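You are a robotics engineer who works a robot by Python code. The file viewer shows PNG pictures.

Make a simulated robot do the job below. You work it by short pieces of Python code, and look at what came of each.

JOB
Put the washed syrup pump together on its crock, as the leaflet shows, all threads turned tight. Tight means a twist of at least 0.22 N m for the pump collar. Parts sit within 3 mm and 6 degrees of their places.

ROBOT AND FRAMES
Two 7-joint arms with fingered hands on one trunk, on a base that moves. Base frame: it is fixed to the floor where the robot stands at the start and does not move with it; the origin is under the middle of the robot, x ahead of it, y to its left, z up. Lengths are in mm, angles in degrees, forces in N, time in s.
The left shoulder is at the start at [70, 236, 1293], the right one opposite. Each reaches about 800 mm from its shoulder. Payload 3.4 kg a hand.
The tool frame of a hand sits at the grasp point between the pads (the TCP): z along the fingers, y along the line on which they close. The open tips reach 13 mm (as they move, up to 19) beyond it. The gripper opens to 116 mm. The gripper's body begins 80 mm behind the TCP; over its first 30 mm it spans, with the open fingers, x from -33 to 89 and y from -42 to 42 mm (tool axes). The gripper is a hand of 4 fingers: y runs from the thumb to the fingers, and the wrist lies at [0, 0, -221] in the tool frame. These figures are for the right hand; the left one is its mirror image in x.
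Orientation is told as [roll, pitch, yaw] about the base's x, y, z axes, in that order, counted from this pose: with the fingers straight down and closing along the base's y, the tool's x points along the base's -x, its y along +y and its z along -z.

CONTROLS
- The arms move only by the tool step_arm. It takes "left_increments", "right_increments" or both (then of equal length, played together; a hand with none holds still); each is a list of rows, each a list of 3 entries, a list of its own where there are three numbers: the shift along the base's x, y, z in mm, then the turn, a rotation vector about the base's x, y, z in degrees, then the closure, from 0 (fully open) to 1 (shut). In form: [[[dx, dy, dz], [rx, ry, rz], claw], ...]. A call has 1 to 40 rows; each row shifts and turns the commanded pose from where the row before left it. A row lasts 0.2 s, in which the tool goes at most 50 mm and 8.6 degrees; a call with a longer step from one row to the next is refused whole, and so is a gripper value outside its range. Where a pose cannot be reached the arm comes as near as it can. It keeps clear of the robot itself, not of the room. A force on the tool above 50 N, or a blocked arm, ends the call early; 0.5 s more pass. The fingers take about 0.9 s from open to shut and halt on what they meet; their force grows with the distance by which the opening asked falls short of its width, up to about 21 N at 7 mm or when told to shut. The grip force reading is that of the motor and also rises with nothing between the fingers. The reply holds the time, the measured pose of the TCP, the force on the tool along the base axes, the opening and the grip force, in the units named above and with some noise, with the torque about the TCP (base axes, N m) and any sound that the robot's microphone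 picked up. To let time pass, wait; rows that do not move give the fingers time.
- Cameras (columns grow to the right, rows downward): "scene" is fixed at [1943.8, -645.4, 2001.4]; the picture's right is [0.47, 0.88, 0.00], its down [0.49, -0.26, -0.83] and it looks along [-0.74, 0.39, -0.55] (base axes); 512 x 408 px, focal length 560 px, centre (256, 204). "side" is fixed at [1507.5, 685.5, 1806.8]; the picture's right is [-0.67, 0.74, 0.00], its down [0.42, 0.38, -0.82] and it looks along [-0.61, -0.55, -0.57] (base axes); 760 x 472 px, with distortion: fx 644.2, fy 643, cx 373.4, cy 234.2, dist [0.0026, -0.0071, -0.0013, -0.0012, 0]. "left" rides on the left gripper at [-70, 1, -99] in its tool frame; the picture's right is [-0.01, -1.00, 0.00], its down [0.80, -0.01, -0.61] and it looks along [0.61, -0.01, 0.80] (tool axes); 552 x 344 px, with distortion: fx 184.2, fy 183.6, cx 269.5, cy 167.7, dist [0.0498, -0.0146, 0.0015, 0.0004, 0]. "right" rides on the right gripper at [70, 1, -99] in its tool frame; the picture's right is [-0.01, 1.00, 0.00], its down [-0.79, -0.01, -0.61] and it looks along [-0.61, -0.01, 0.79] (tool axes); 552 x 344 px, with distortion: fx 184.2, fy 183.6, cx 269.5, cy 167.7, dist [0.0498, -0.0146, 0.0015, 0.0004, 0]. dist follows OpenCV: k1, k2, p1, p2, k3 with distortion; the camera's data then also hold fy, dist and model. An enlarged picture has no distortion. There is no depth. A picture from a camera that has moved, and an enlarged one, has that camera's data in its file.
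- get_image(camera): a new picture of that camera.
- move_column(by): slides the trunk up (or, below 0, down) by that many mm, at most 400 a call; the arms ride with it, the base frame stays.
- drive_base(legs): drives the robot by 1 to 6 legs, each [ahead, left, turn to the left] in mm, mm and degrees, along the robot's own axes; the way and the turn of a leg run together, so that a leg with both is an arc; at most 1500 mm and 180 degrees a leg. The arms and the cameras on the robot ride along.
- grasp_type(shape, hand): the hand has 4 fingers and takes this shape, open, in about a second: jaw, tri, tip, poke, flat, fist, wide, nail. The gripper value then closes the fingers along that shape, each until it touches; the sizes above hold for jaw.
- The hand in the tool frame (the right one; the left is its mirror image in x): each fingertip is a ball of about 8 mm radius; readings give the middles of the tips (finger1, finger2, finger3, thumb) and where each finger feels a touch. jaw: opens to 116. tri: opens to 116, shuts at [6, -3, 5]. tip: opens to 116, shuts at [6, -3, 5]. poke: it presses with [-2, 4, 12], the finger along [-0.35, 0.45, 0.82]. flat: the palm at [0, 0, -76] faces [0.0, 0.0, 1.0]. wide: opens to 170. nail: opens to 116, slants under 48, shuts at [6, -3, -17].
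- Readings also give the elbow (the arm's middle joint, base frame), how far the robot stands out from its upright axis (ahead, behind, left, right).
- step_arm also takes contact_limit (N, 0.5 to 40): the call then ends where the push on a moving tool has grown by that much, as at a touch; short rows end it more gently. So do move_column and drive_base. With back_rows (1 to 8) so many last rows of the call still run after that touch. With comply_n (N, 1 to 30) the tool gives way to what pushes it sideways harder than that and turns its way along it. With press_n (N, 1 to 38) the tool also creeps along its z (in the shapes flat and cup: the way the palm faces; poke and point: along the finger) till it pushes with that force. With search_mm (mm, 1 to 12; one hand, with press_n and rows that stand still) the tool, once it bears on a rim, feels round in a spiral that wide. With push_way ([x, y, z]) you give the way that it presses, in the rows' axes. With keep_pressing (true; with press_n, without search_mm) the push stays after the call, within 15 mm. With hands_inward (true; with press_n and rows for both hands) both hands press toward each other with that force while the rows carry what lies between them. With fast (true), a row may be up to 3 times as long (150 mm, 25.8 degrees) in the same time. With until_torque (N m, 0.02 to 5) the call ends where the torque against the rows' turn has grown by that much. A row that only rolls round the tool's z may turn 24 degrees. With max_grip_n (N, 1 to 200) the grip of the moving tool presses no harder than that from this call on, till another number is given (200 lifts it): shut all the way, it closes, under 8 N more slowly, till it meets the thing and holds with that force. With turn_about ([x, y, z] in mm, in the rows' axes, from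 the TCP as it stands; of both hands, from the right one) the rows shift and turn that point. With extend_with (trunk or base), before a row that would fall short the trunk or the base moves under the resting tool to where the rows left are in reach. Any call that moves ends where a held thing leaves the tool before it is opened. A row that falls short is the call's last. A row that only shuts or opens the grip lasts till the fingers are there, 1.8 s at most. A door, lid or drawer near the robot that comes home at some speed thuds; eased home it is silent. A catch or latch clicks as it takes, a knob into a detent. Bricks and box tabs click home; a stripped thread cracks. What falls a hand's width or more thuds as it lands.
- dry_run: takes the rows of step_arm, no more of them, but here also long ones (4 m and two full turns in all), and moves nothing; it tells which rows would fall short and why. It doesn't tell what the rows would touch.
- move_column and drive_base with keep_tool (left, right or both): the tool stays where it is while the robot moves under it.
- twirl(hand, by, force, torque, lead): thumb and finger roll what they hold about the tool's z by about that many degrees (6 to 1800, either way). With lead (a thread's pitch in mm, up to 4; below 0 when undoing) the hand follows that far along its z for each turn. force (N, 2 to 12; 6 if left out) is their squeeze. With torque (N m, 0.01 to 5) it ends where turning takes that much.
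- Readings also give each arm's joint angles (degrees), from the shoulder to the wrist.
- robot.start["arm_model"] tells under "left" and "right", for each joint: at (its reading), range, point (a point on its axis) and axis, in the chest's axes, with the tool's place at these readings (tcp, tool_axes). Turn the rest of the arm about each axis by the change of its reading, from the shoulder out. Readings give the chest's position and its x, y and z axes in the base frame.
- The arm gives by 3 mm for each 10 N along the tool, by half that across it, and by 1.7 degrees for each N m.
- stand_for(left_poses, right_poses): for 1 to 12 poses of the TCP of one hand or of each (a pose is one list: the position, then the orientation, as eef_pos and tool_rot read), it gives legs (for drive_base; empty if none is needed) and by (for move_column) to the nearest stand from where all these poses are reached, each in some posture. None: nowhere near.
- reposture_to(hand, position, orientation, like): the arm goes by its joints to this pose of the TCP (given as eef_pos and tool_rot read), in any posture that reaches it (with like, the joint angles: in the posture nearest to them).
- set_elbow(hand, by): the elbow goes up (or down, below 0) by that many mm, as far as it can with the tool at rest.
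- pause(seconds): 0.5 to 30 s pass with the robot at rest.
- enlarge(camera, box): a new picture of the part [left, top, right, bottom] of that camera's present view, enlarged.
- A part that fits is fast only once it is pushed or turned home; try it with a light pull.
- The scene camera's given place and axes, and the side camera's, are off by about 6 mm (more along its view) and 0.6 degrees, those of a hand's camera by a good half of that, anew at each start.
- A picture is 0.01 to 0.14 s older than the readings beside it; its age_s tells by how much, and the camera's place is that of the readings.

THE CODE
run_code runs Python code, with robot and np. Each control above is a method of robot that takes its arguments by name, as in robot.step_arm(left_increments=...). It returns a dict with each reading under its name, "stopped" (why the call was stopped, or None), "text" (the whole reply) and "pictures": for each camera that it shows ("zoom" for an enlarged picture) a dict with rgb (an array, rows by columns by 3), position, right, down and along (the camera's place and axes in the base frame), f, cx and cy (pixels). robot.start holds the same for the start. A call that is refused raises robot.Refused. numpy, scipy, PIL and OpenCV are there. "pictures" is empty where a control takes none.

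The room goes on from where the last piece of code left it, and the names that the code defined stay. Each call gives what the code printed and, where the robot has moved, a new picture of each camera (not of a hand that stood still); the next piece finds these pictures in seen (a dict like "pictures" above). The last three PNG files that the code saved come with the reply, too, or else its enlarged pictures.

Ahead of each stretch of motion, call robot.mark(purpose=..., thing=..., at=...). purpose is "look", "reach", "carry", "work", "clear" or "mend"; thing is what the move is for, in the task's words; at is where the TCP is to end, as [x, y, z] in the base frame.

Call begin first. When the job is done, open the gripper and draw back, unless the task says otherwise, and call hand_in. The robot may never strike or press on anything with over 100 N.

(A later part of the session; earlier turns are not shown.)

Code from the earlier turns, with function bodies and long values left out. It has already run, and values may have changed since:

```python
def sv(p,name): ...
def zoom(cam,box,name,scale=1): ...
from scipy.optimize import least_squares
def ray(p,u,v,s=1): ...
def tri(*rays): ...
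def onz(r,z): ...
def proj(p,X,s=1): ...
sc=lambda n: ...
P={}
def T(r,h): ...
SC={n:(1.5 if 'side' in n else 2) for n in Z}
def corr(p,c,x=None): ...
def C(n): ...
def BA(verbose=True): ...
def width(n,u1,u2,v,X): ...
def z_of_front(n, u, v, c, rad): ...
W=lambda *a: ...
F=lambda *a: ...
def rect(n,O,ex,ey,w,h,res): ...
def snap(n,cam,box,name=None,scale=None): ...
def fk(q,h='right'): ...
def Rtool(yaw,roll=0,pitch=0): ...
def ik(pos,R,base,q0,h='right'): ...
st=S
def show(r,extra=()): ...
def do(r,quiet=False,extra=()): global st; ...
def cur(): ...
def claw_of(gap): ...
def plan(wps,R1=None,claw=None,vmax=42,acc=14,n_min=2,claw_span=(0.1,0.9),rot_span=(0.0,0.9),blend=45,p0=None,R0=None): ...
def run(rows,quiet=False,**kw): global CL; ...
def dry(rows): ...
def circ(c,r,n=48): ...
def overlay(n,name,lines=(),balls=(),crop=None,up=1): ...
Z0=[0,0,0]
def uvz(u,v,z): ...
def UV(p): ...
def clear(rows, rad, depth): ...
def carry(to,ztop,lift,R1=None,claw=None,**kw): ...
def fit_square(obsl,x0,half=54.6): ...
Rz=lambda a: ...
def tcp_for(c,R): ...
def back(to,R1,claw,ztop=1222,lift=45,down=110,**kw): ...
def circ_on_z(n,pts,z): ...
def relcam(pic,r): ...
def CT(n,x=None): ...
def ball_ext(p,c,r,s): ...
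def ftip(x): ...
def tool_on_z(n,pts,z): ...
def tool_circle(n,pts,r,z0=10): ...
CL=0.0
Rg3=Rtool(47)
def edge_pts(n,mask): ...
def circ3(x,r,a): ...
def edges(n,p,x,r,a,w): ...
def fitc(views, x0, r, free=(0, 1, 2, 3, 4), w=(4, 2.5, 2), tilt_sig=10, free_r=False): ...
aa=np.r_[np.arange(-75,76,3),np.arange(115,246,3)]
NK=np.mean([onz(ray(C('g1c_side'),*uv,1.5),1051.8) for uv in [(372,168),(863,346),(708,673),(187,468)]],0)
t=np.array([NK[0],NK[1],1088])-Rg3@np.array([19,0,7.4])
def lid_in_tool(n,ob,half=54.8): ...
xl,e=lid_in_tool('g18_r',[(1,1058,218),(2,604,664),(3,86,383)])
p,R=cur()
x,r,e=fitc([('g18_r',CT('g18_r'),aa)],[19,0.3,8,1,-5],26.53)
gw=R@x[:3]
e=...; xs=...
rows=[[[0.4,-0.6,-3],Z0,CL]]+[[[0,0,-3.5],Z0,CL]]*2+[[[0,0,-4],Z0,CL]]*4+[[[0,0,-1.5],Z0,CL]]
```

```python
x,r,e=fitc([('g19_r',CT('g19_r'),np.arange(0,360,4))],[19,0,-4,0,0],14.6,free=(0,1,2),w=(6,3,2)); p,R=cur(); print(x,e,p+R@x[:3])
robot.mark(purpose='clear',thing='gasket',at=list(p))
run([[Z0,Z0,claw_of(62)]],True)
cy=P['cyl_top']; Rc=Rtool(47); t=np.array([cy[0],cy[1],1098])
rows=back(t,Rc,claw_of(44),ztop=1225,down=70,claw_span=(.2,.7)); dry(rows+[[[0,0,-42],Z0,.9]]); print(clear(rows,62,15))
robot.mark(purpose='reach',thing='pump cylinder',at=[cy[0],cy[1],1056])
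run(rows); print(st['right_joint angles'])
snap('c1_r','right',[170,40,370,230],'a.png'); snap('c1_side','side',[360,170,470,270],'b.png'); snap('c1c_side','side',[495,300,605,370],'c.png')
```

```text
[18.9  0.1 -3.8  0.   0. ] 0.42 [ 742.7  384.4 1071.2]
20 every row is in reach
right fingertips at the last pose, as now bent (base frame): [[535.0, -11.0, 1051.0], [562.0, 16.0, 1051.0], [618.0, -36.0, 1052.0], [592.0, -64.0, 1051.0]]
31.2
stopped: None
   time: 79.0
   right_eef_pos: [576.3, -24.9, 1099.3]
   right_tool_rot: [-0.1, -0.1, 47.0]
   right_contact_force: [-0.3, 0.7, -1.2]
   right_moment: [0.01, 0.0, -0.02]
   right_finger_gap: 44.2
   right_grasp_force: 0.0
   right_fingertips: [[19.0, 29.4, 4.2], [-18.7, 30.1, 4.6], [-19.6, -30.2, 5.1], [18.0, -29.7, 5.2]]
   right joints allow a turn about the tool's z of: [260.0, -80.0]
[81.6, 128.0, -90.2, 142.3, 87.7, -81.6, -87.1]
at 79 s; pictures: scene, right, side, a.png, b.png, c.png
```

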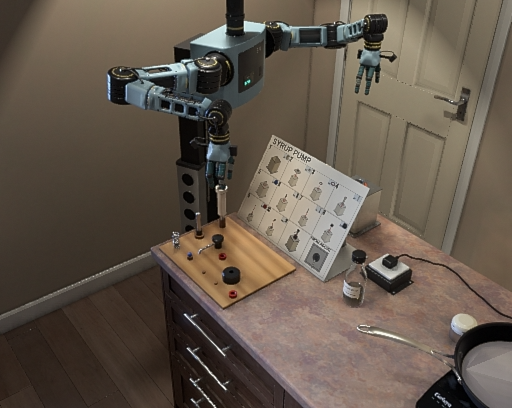

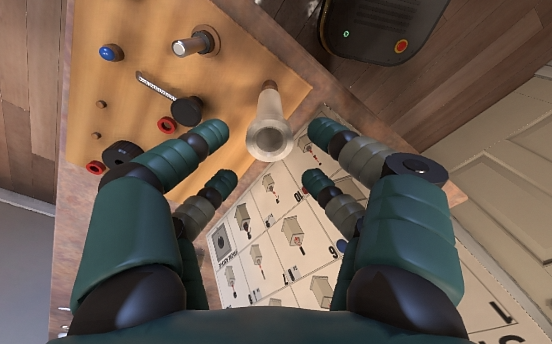

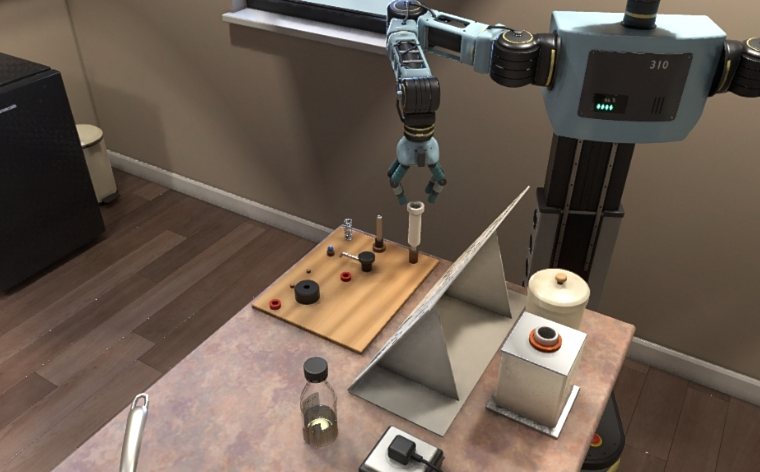

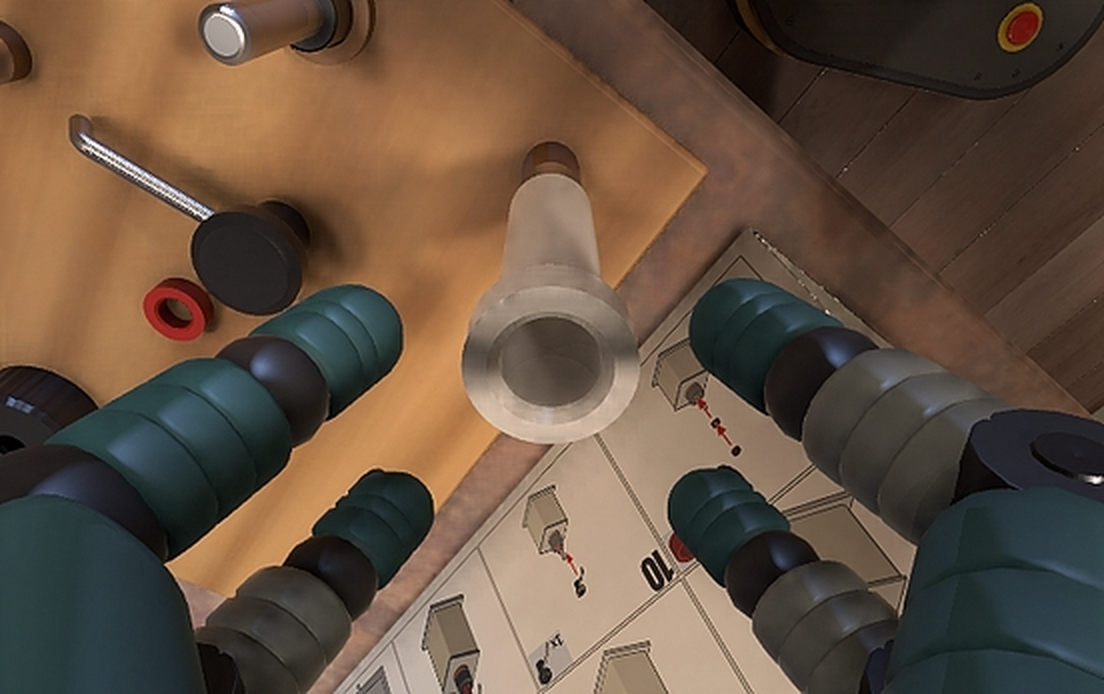

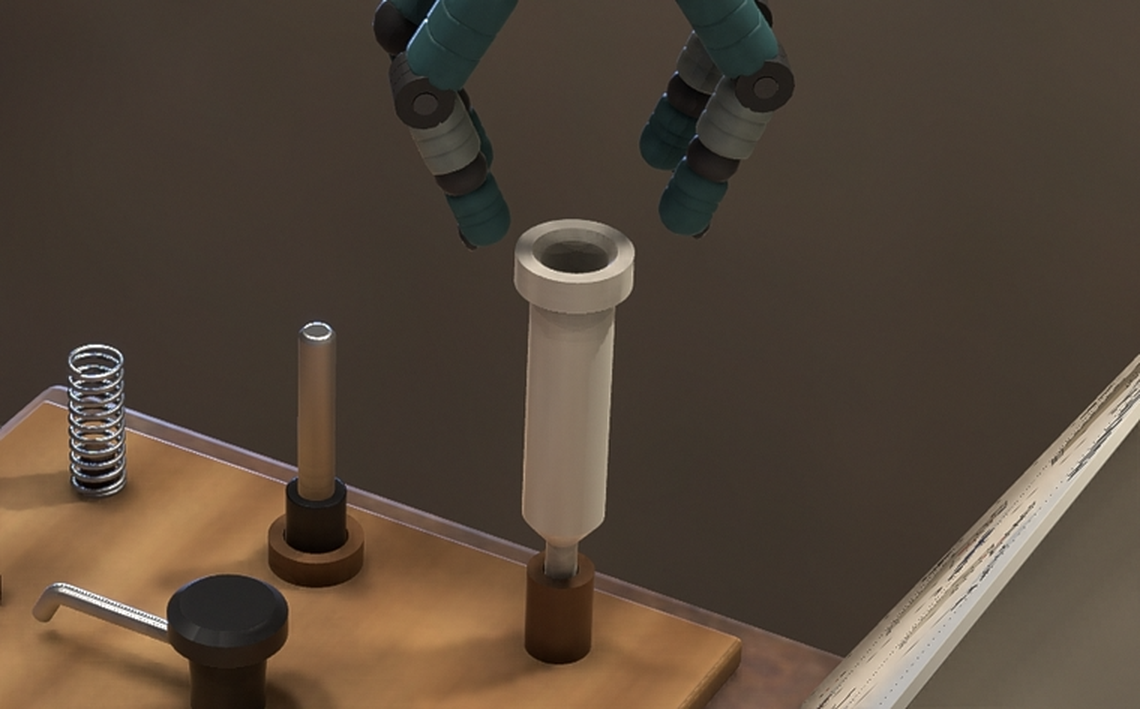

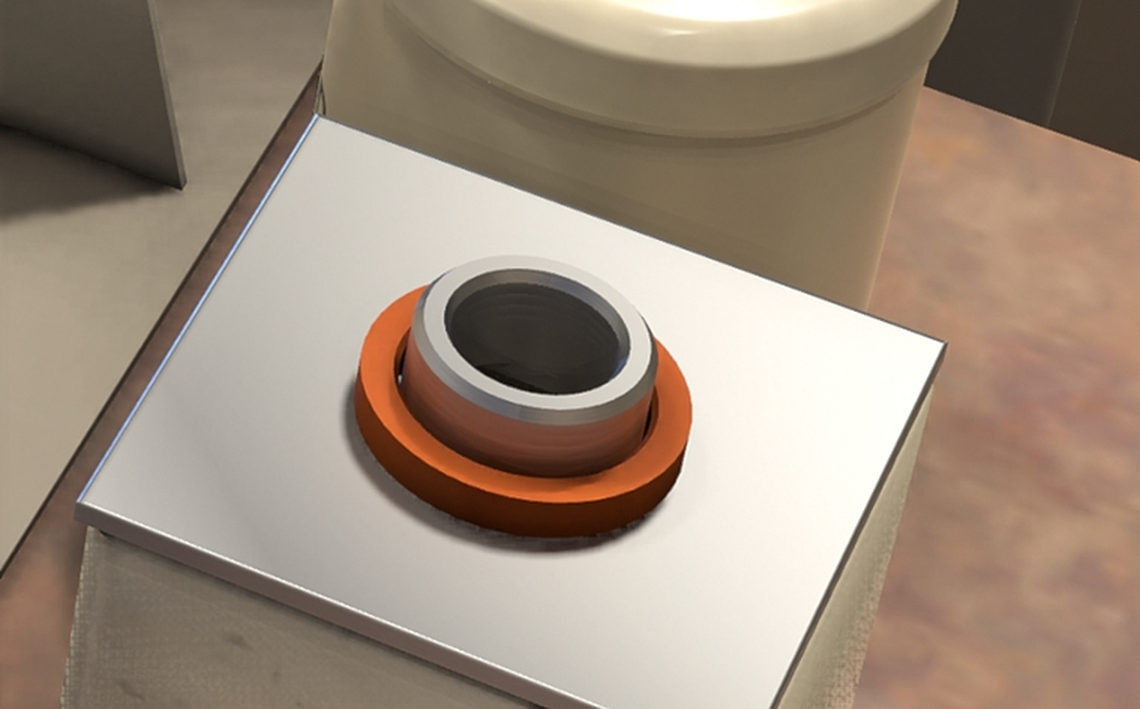

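```python
pts=[(462,362),(640,360),(550,286),(552,443)]
p,R=cur(); zt=p[2]-P['cyl_top'][2]; c,r=tool_on_z('c1_r',pts,zt); print(c,r)
x,r,e=fitc([('c1_r',CT('c1_r'),np.arange(0,360,4))],np.r_[c,0,0],r,free=(0,1),free_r=True,w=(3,2)); print(x,r,e)
t=p+R@(x[:3]-np.array([-0.2,0,-16.5])); print(t)
run(plan([t],Rc,claw_of(38),vmax=16,acc=8,claw_span=(0,.5)),True)
run([[Z0,Z0,claw_of(22)],[Z0,Z0,claw_of(6.5)],[Z0,Z0,claw_of(6.5)]])
snap('c2_r','right',[170,60,370,260],'a.png'); snap('c2_side','side',[375,175,455,245],'b.png'); snap('c2_scene','scene',[180,160,265,228],'c.png')
```

```text
[-1.8  0.5 28.7] 17.91
[-1.8  0.4 28.7  0.   0. ] 17.99 0.12
[ 577.3  -23.5 1054.1]
stopped: None
   time: 83.1
   right_eef_pos: [577.4, -21.0, 1053.1]
   right_tool_rot: [0.0, 0.0, 47.1]
   right_contact_force: [0.4, 0.1, 0.2]
   right_mean force: [-0.03, -0.07, 0.05]
   right_moment: [-0.02, 0.01, 0.0]
   right_finger_gap: 8.4
   right_grasp_force: 9.2
   right_fingertips: [[17.8, 5.1, 2.0], [-19.8, 5.1, 2.2], [-18.9, -7.3, 1.6], [19.5, -7.4, 2.0]]
   right joints allow a turn about the tool's z of: [260.0, -90.0]
at 83 s; pictures: scene, right, side, a.png, b.png, c.png
```

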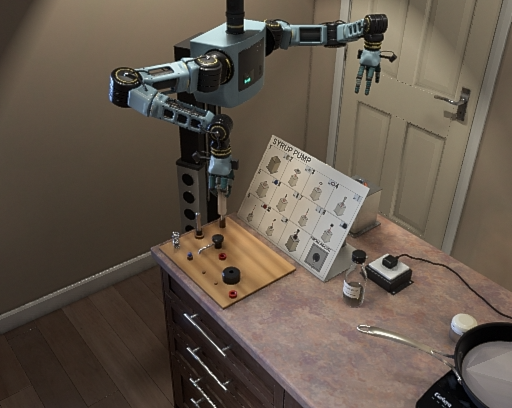

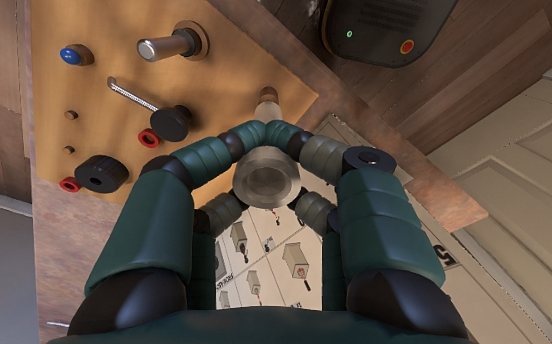

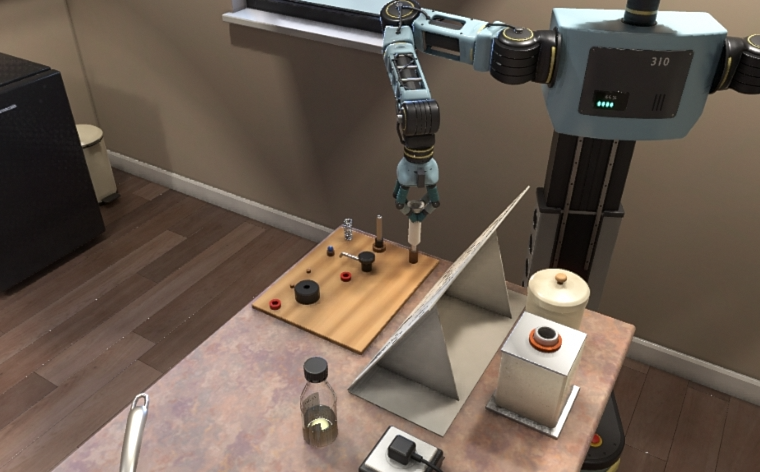

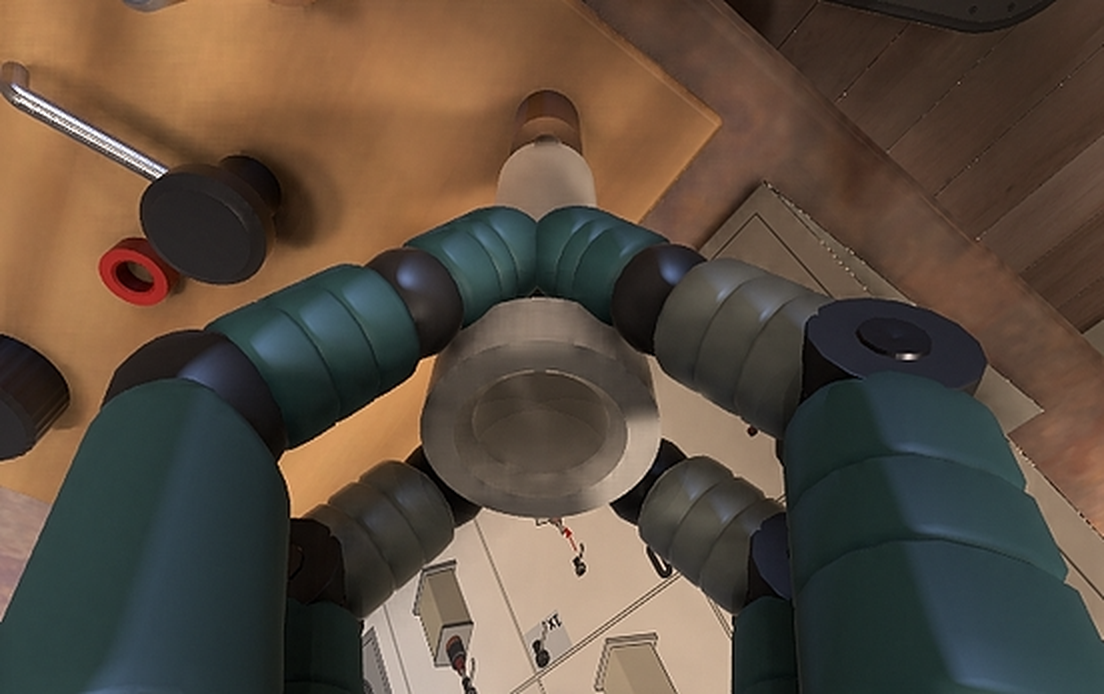

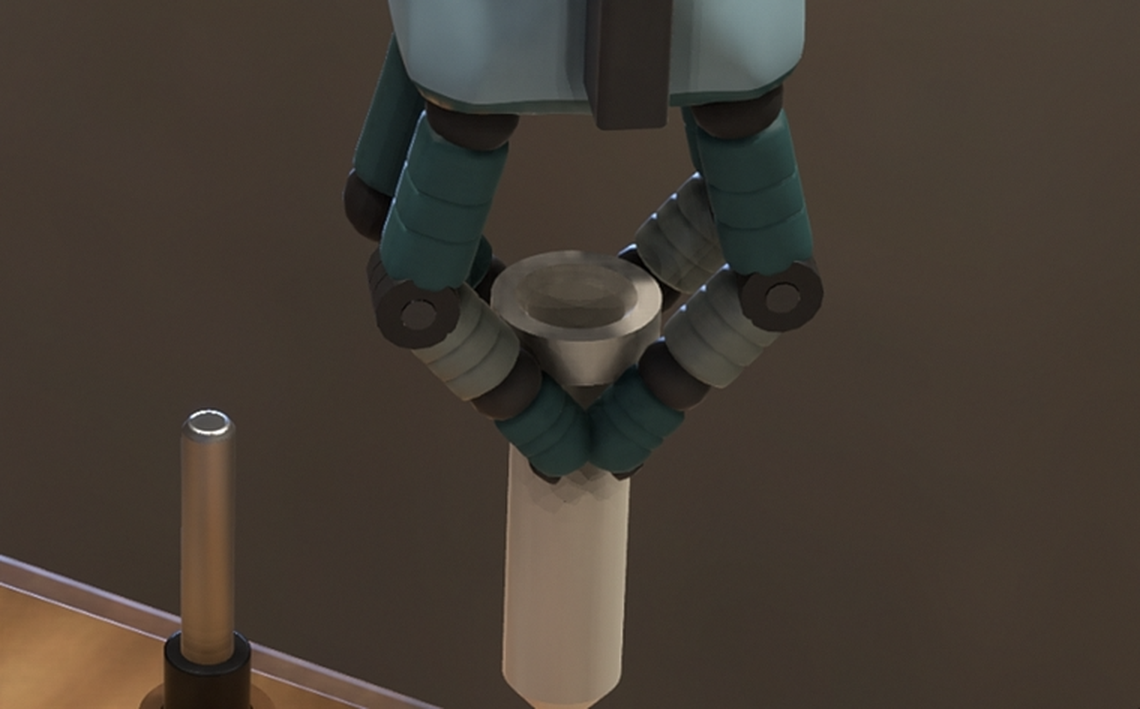

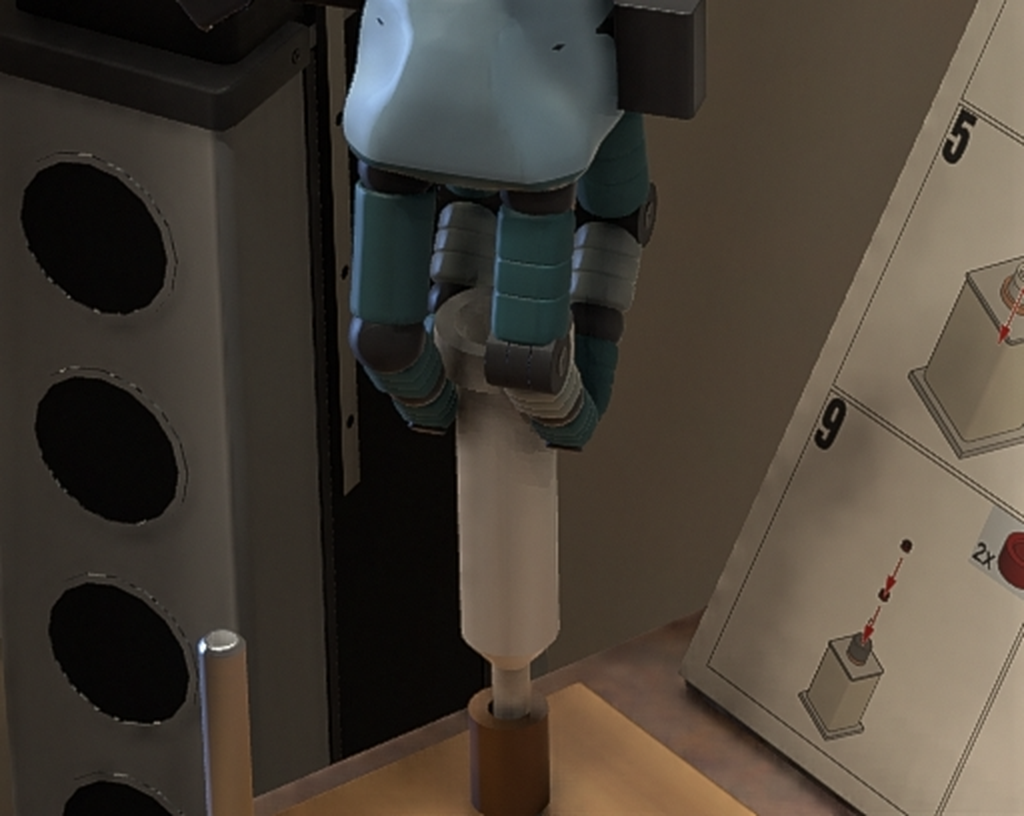

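```python
p,R=cur(); a=UV(p); NK=np.array([742.6,383.8,1072.0]); b=UV(NK)
to=np.array([NK[0],NK[1],1218])
rows=plan([uvz(a[0],a[1],a[2]+75),uvz(a[0]+60,a[1]+15,1240),uvz(700,15,1338),uvz(b[0],b[1],1338),to],Rc,blend=[25,50,60,55],vmax=38,acc=9); dry(rows); print(clear(rows,15,132))
if 'every row is in reach' in robot.dry_run(right_increments=rows)['text']:
    robot.mark(purpose='carry',thing='pump cylinder',at=[NK[0],NK[1],1080])
    run(rows); print(st['right_joint angles'])
    snap('c3_r','right',[170,40,370,230],'a.png'); snap('c3_side','side',[480,220,660,365],'b.png'); snap('c3_scene','scene',[315,110,425,200],'c.png')
```

```text
23 every row is in reach
right fingertips at the last pose, as now bent (base frame): [[726.0, 372.0, 1215.0], [752.0, 400.0, 1215.0], [761.0, 392.0, 1215.0], [735.0, 364.0, 1215.0]]
31.5
stopped: stopped in row 5 (right hand): the held thing left the tool; the commanded pose is now the measured one
   time: 85.2
   right_eef_pos: [577.6, -21.3, 1091.4]
   right_tool_rot: [-0.1, -0.1, 46.9]
   right_contact_force: [-0.6, -0.1, -1.2]
   right_moment: [-0.02, 0.01, 0.01]
   right_finger_gap: 6.9
   right_grasp_force: 0.0
   right_fingertips: [[19.6, 11.1, 5.3], [-18.8, 11.1, 5.1], [-19.3, -11.4, 5.0], [18.3, -10.9, 4.0]]
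   right joints allow a turn about the tool's z of: [260.0, -80.0]
   stopped in row 5 (right hand): the held thing left the tool; the commanded pose is now the measured one
[46.7, 130.3, -68.9, 142.0, 96.0, -60.6, -86.1]
at 86 s; pictures: scene, right, side, a.png, b.png, c.png
```

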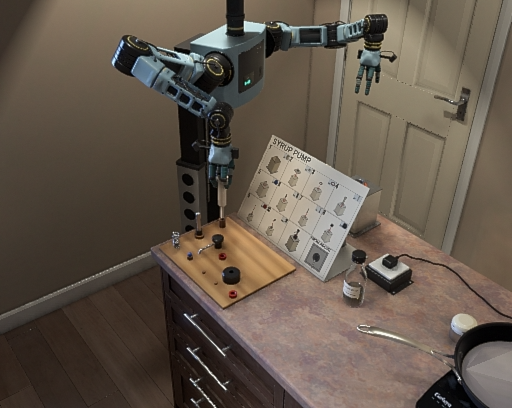

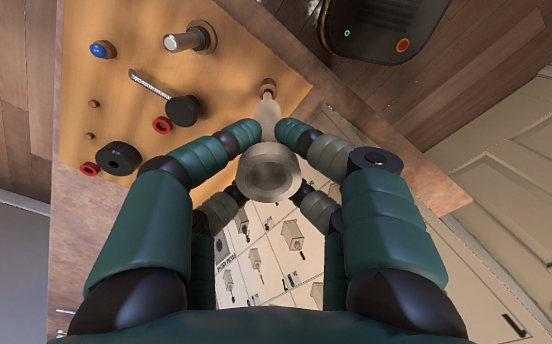

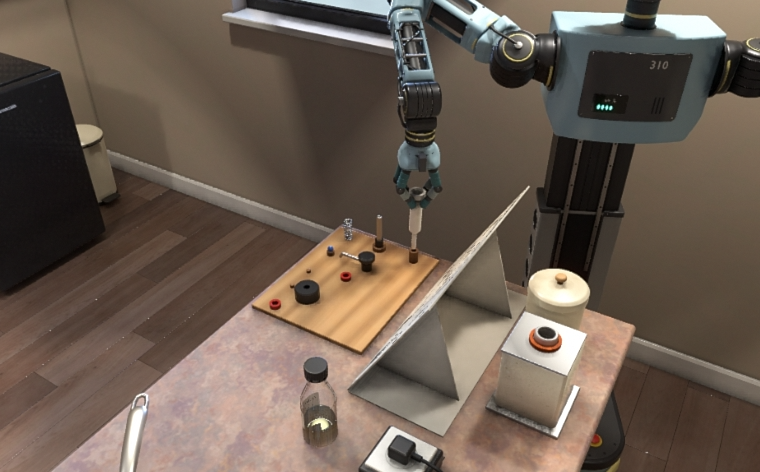

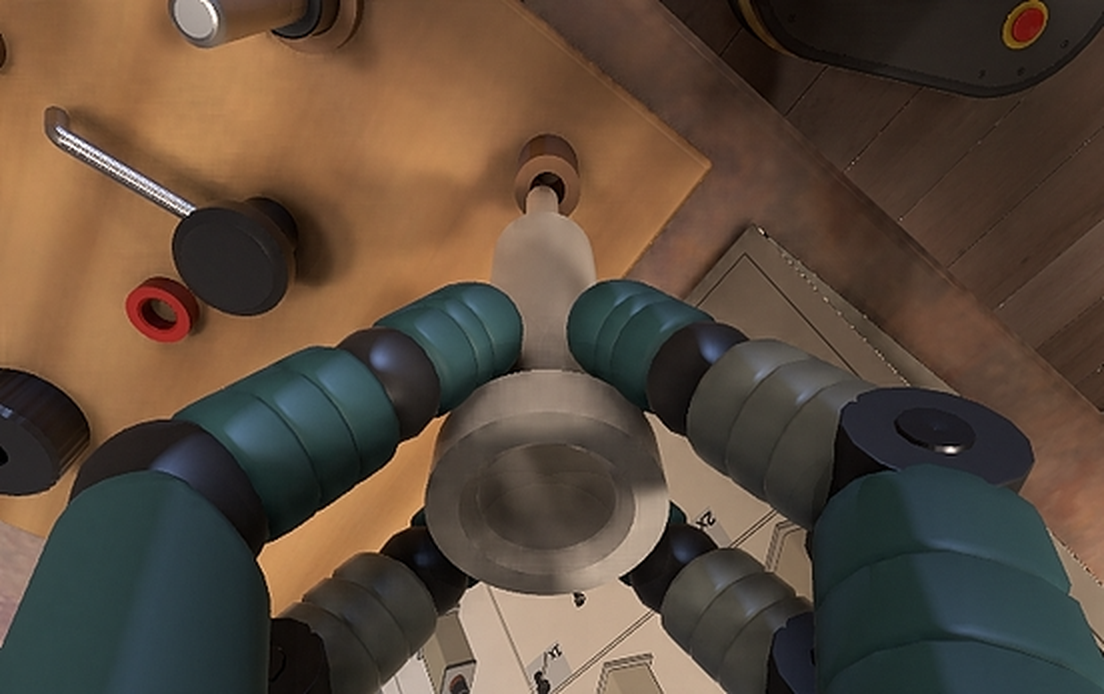

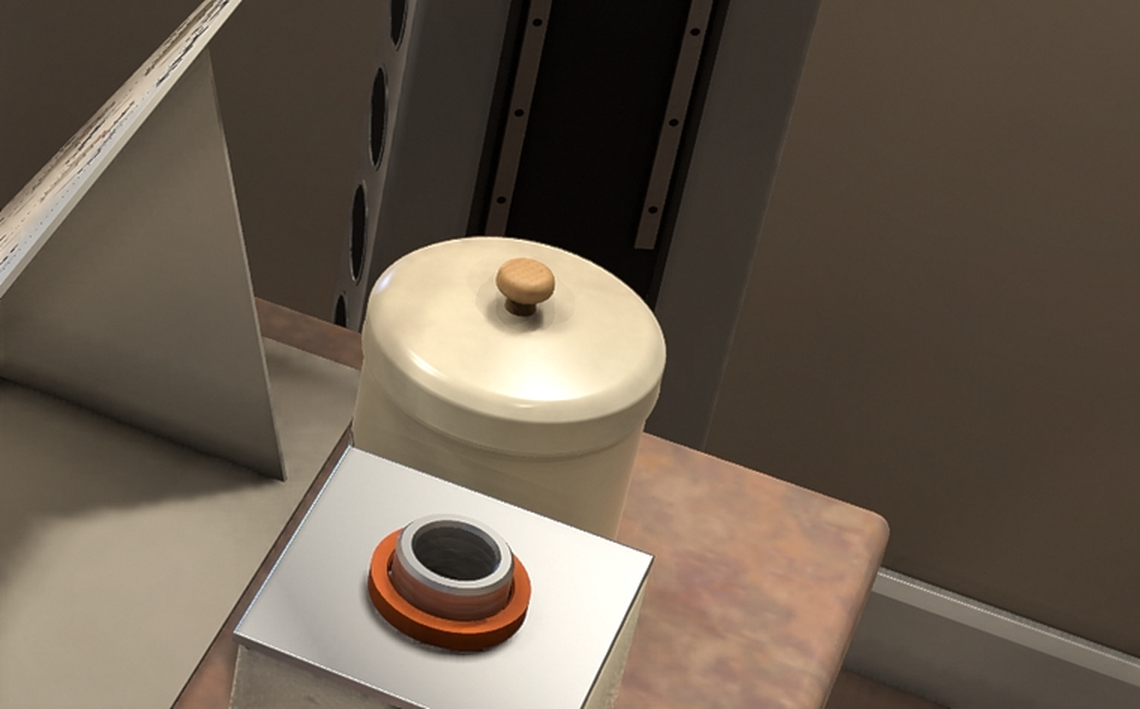

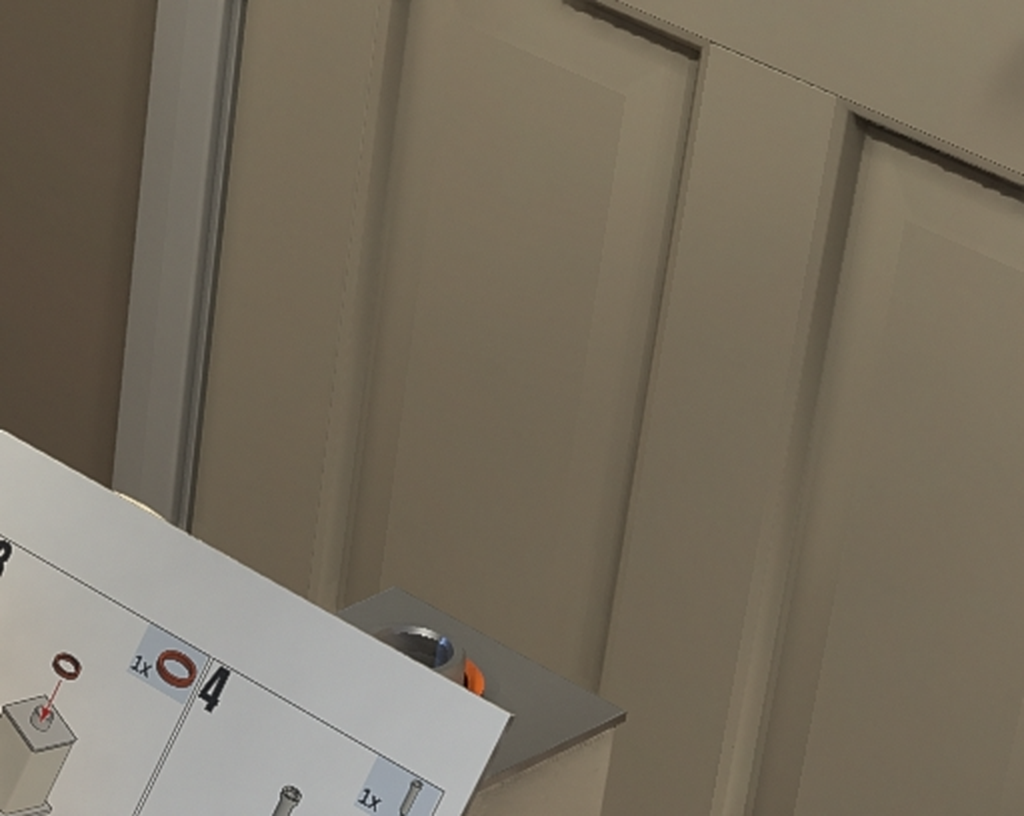

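```python
p,R=cur(); a=UV(p)
rows=plan([uvz(a[0]+12,a[1],a[2]+40),uvz(a[0]+75,a[1]+15,1240),uvz(705,15,1338),uvz(b[0],b[1],1338),to],Rc,blend=[20,50,60,55],vmax=36,acc=8); dry(rows); print(clear(rows,15,132))
if 'every row is in reach' in robot.dry_run(right_increments=rows)['text']:
    run(rows); print(st['right_joint angles'])
    snap('c3_r','right',[170,40,370,230],'a.png'); snap('c3_side','side',[480,220,660,365],'b.png'); snap('c3_scene','scene',[315,110,425,200],'c.png')
```

```text
23 right hand would fall short: row 17, 18 (row 17: joint 1, 2 at its end (1 is at the shoulder); short by 32.0 mm and 0.0 degrees; another posture of the arm reaches the last pose; with extend_with the robot looks for a place from which the rows are in reach)
right fingertips at the last pose, as now bent (base frame): [[722.0, 377.0, 1211.0], [748.0, 405.0, 1211.0], [764.0, 390.0, 1212.0], [738.0, 363.0, 1212.0]]
31.5
at 86 s; pictures: scene, side
```

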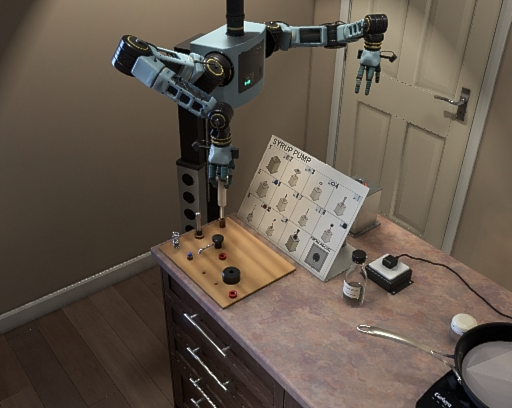

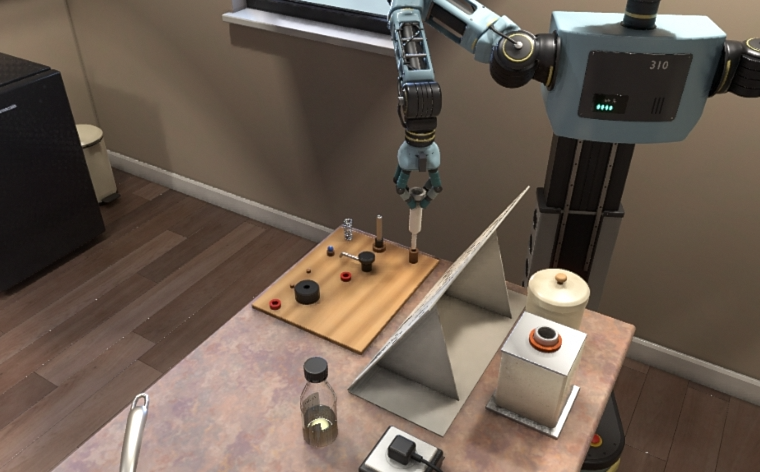

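```python
print(st['right_elbow'],st['chest position'])
cands={
'A':[uvz(a[0]+12,a[1],a[2]+40),uvz(720,-110,1220),uvz(760,15,1335),uvz(b[0],b[1],1335),to],
'B':[uvz(a[0]+12,a[1],a[2]+40),uvz(700,-80,1230),uvz(780,30,1330),uvz(b[0],b[1]-40,1325),to+[0,0,45],to],
'C':[uvz(a[0]+25,a[1],a[2]+30),uvz(760,-100,1200),uvz(800,30,1330),uvz(b[0],b[1]-20,1325),to],
}
for k,w in cands.items():
    rows=plan(w,Rc,blend=[20,55,60,55,20],vmax=36,acc=8); print(k,clear(rows,15,132),len(rows),robot.dry_run(right_increments=rows)['text'].split('\n')[0])
```

```text
[386.9, -208.2, 1459.1] [150.2, 189.5, 1345.0]
A 28.4 24 every row is in reach
B 21.1 23 every row is in reach
C 21.4 24 every row is in reach
at 86 s; pictures: scene, side
```

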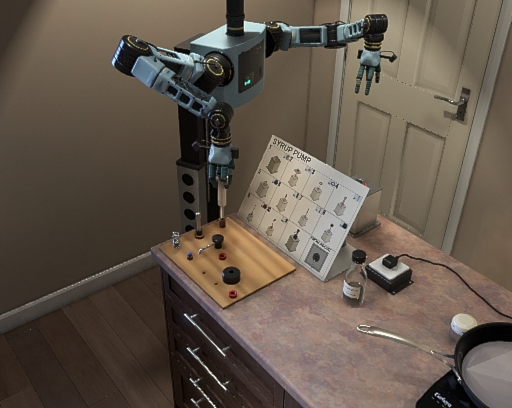

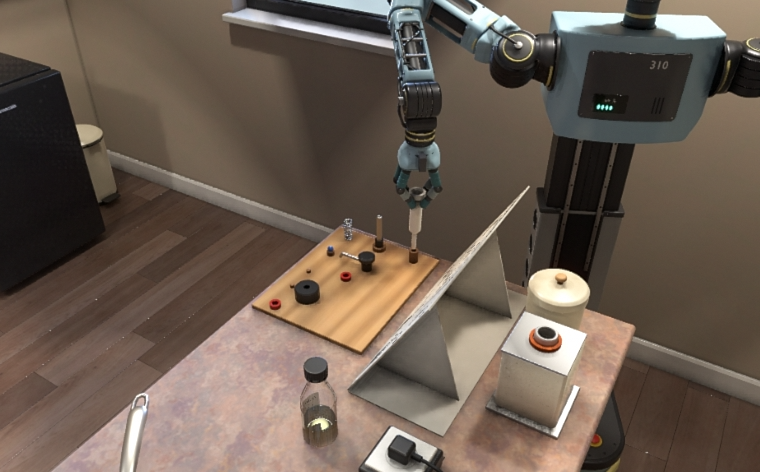

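```python
rows=plan(cands['A'],Rc,blend=[20,55,60,55,20],vmax=36,acc=8)
run(rows); print(st['right_joint angles'])
snap('c3_r','right',[170,40,370,230],'a.png'); snap('c3_side','side',[480,220,660,365],'b.png'); snap('c3_scene','scene',[315,110,425,200],'c.png')
```

```text
stopped: None
   time: 92.1
   right_eef_pos: [742.7, 383.9, 1216.2]
   right_tool_rot: [-0.2, -0.1, 46.9]
   right_contact_force: [-0.2, 0.1, -0.7]
   right_moment: [-0.01, -0.02, -0.01]
   right_finger_gap: 7.6
   right_grasp_force: 0.1
   right_fingertips: [[19.6, 11.1, 5.3], [-18.8, 11.1, 5.1], [-19.3, -11.4, 5.0], [18.3, -10.9, 4.0]]
   right joints allow a turn about the tool's z of: [240.0, -100.0]
[102.9, 24.7, -95.0, 57.3, 99.4, -96.5, -68.8]
at 92 s; pictures: scene, right, side, a.png, b.png, c.png
```

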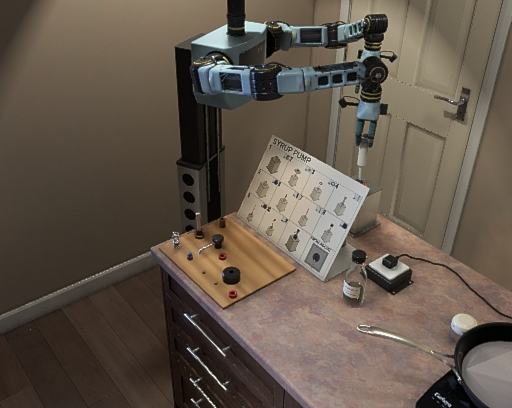

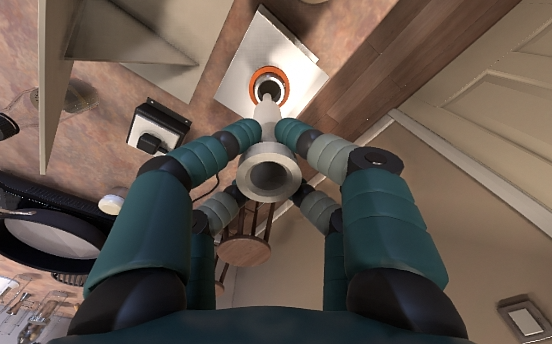

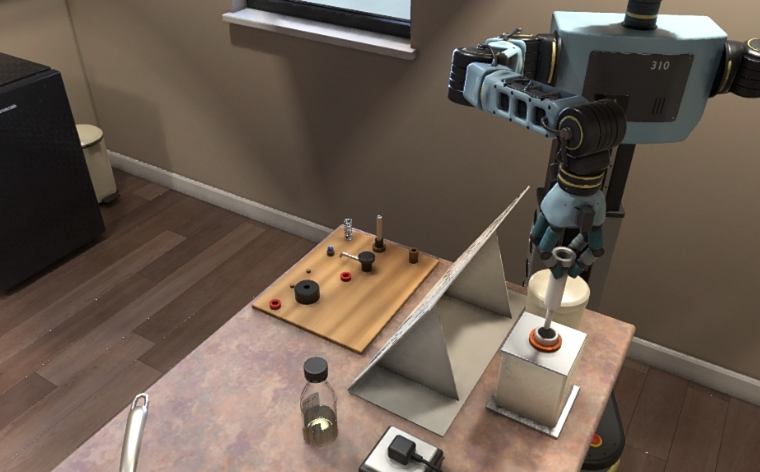

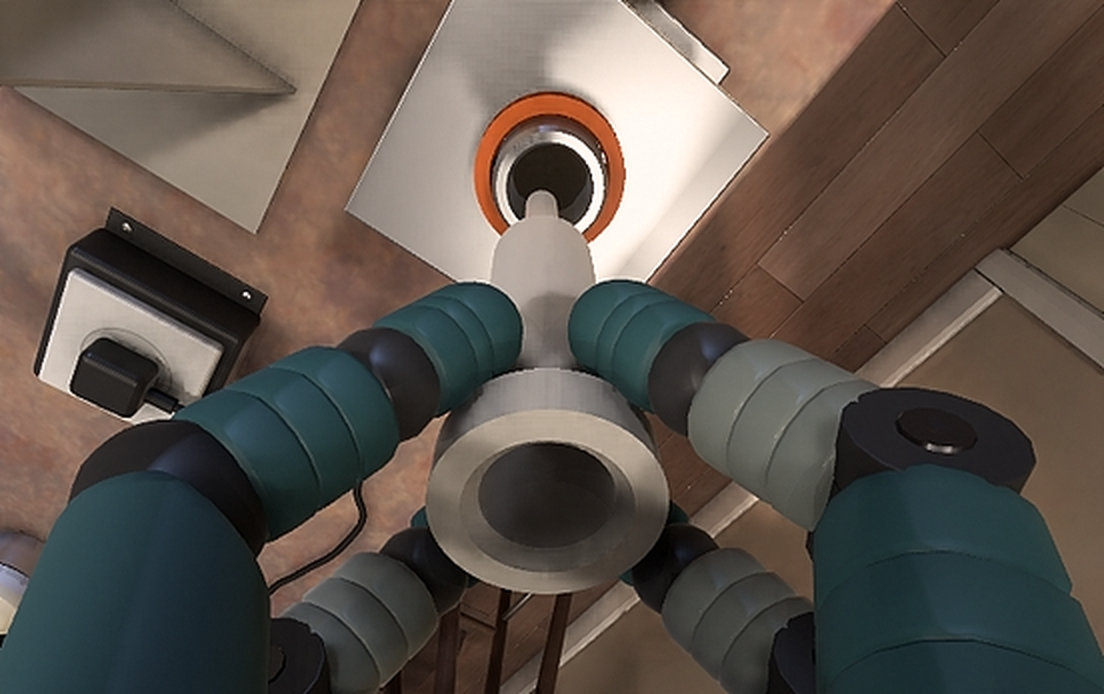

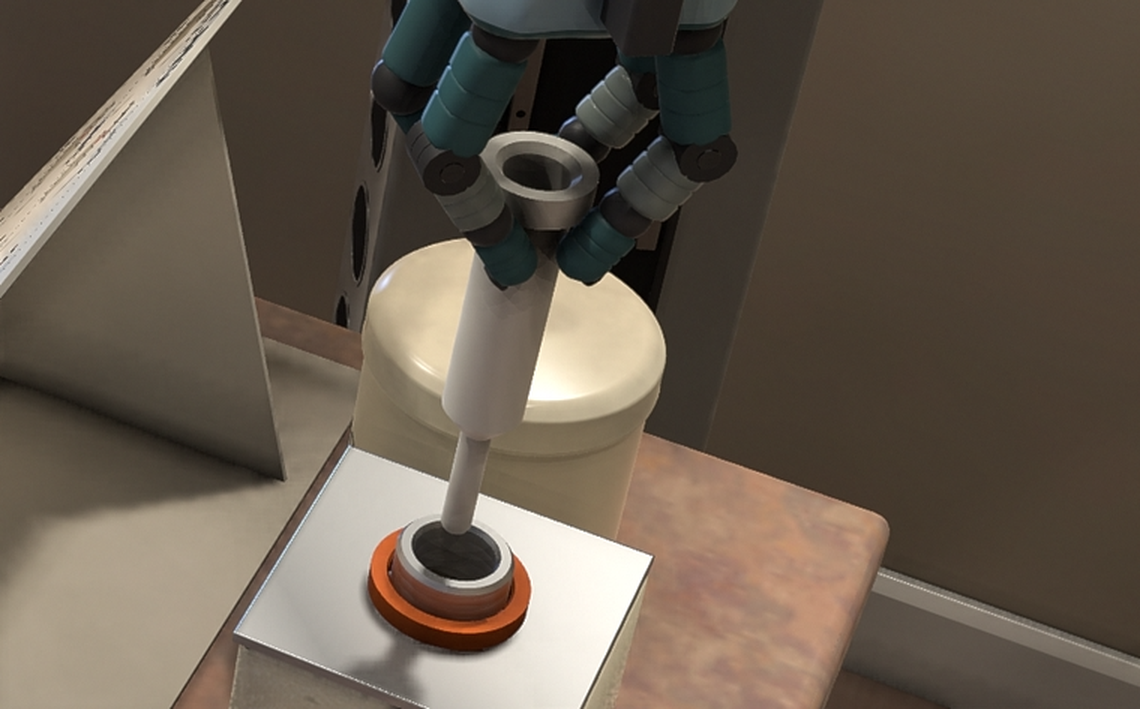

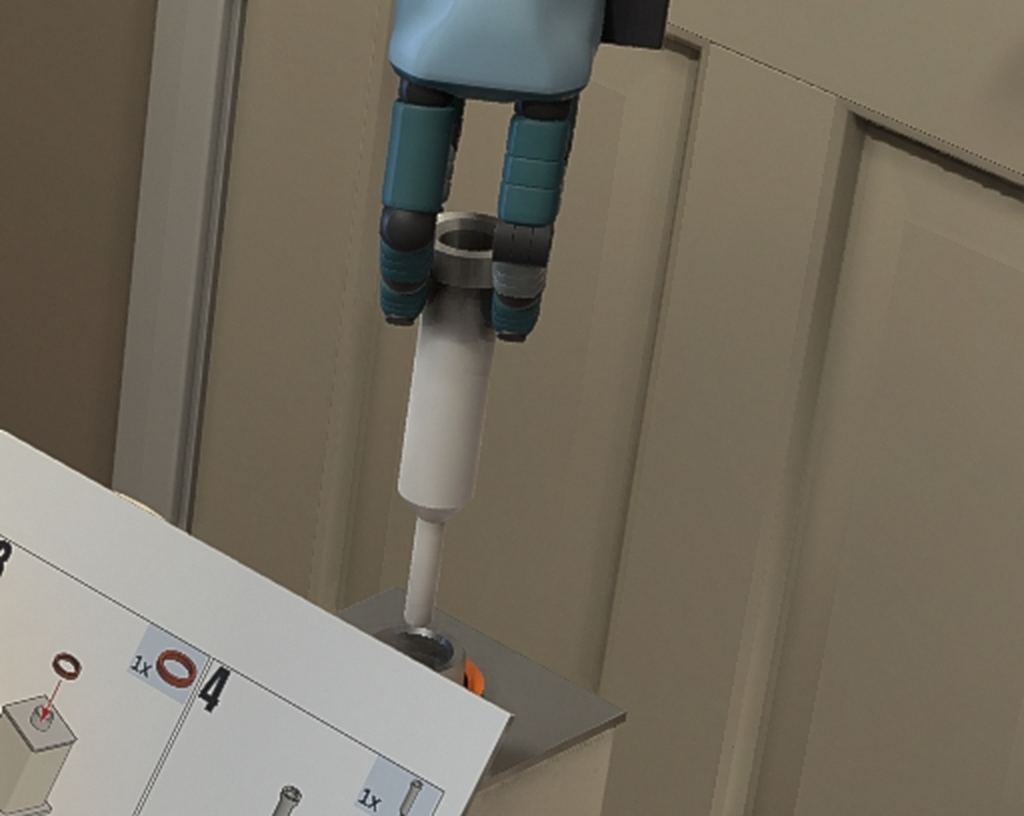

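```python
for k,s_,c_ in [('tube',(456,523),(419,620)),('barrel',(483,408),(436,491)),('top',(541,166),(467,236))]:
    X,e=tri(ray(C('c3_side'),*s_,1.5),ray(C('c3_scene'),*c_,2)); print(k,X,np.round(e,1))
print(onz(ray(C('c3_side'),455,550,1.5),1072), tri(ray(C('c3_side'),455,550,1.5),ray(C('c3_scene'),420,650,2)))
p,R=cur(); print(p+R@tool_on_z('c3_r',[(551,181)],p[2]-1072), p+R@tool_on_z('c3_r',[(541,205)],p[2]-1085))
```

```text
tube [ 744.8  382.4 1085. ] [0.3 0.3]
barrel [ 744.   383.1 1135.7] [0.1 0.1]
top [ 741.   384.1 1231.8] [0.1 0.1]
[ 742.5  383.1 1072. ] (array([ 745.1,  384. , 1073.2]), [np.float64(0.9079065632676067), np.float64(0.9079065632678274)])
[ 740.5  381.  1072. ] [ 745.4  381.6 1085. ]
at 92 s; pictures: none, as the robot has not moved
```

```python
p,R=cur()
rows=[[[-0.6,0.1,-7],Z0,CL],[[-0.8,0.2,-14],Z0,CL],[[0,0,-16],Z0,CL],[[0,0,-13],Z0,CL],[[0,0,-8],Z0,CL],[[0,0,-7],Z0,CL],[[0.3,-0.1,-8],Z0,CL],[[0.3,-0.1,-9],Z0,CL],[[0.3,-0.1,-8],Z0,CL]]
run(rows)
snap('c4_r','right',[170,40,370,230],'a.png'); snap('c4_side','side',[495,270,615,360],'b.png')
```

```text
stopped: None
   time: 94.4
   right_eef_pos: [742.3, 383.7, 1125.4]
   right_tool_rot: [-0.2, -0.1, 46.9]
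   right_contact_force: [0.3, 0.3, -0.2]
   right_moment: [-0.01, -0.01, 0.0]
   right_finger_gap: 7.6
   right_grasp_force: 0.1
   right_fingertips: [[19.6, 11.1, 5.3], [-18.8, 11.1, 5.1], [-19.3, -11.4, 5.0], [18.3, -10.9, 4.0]]
   right joints allow a turn about the tool's z of: [240.0, -100.0]
at 94 s; pictures: scene, right, side, a.png, b.png
```

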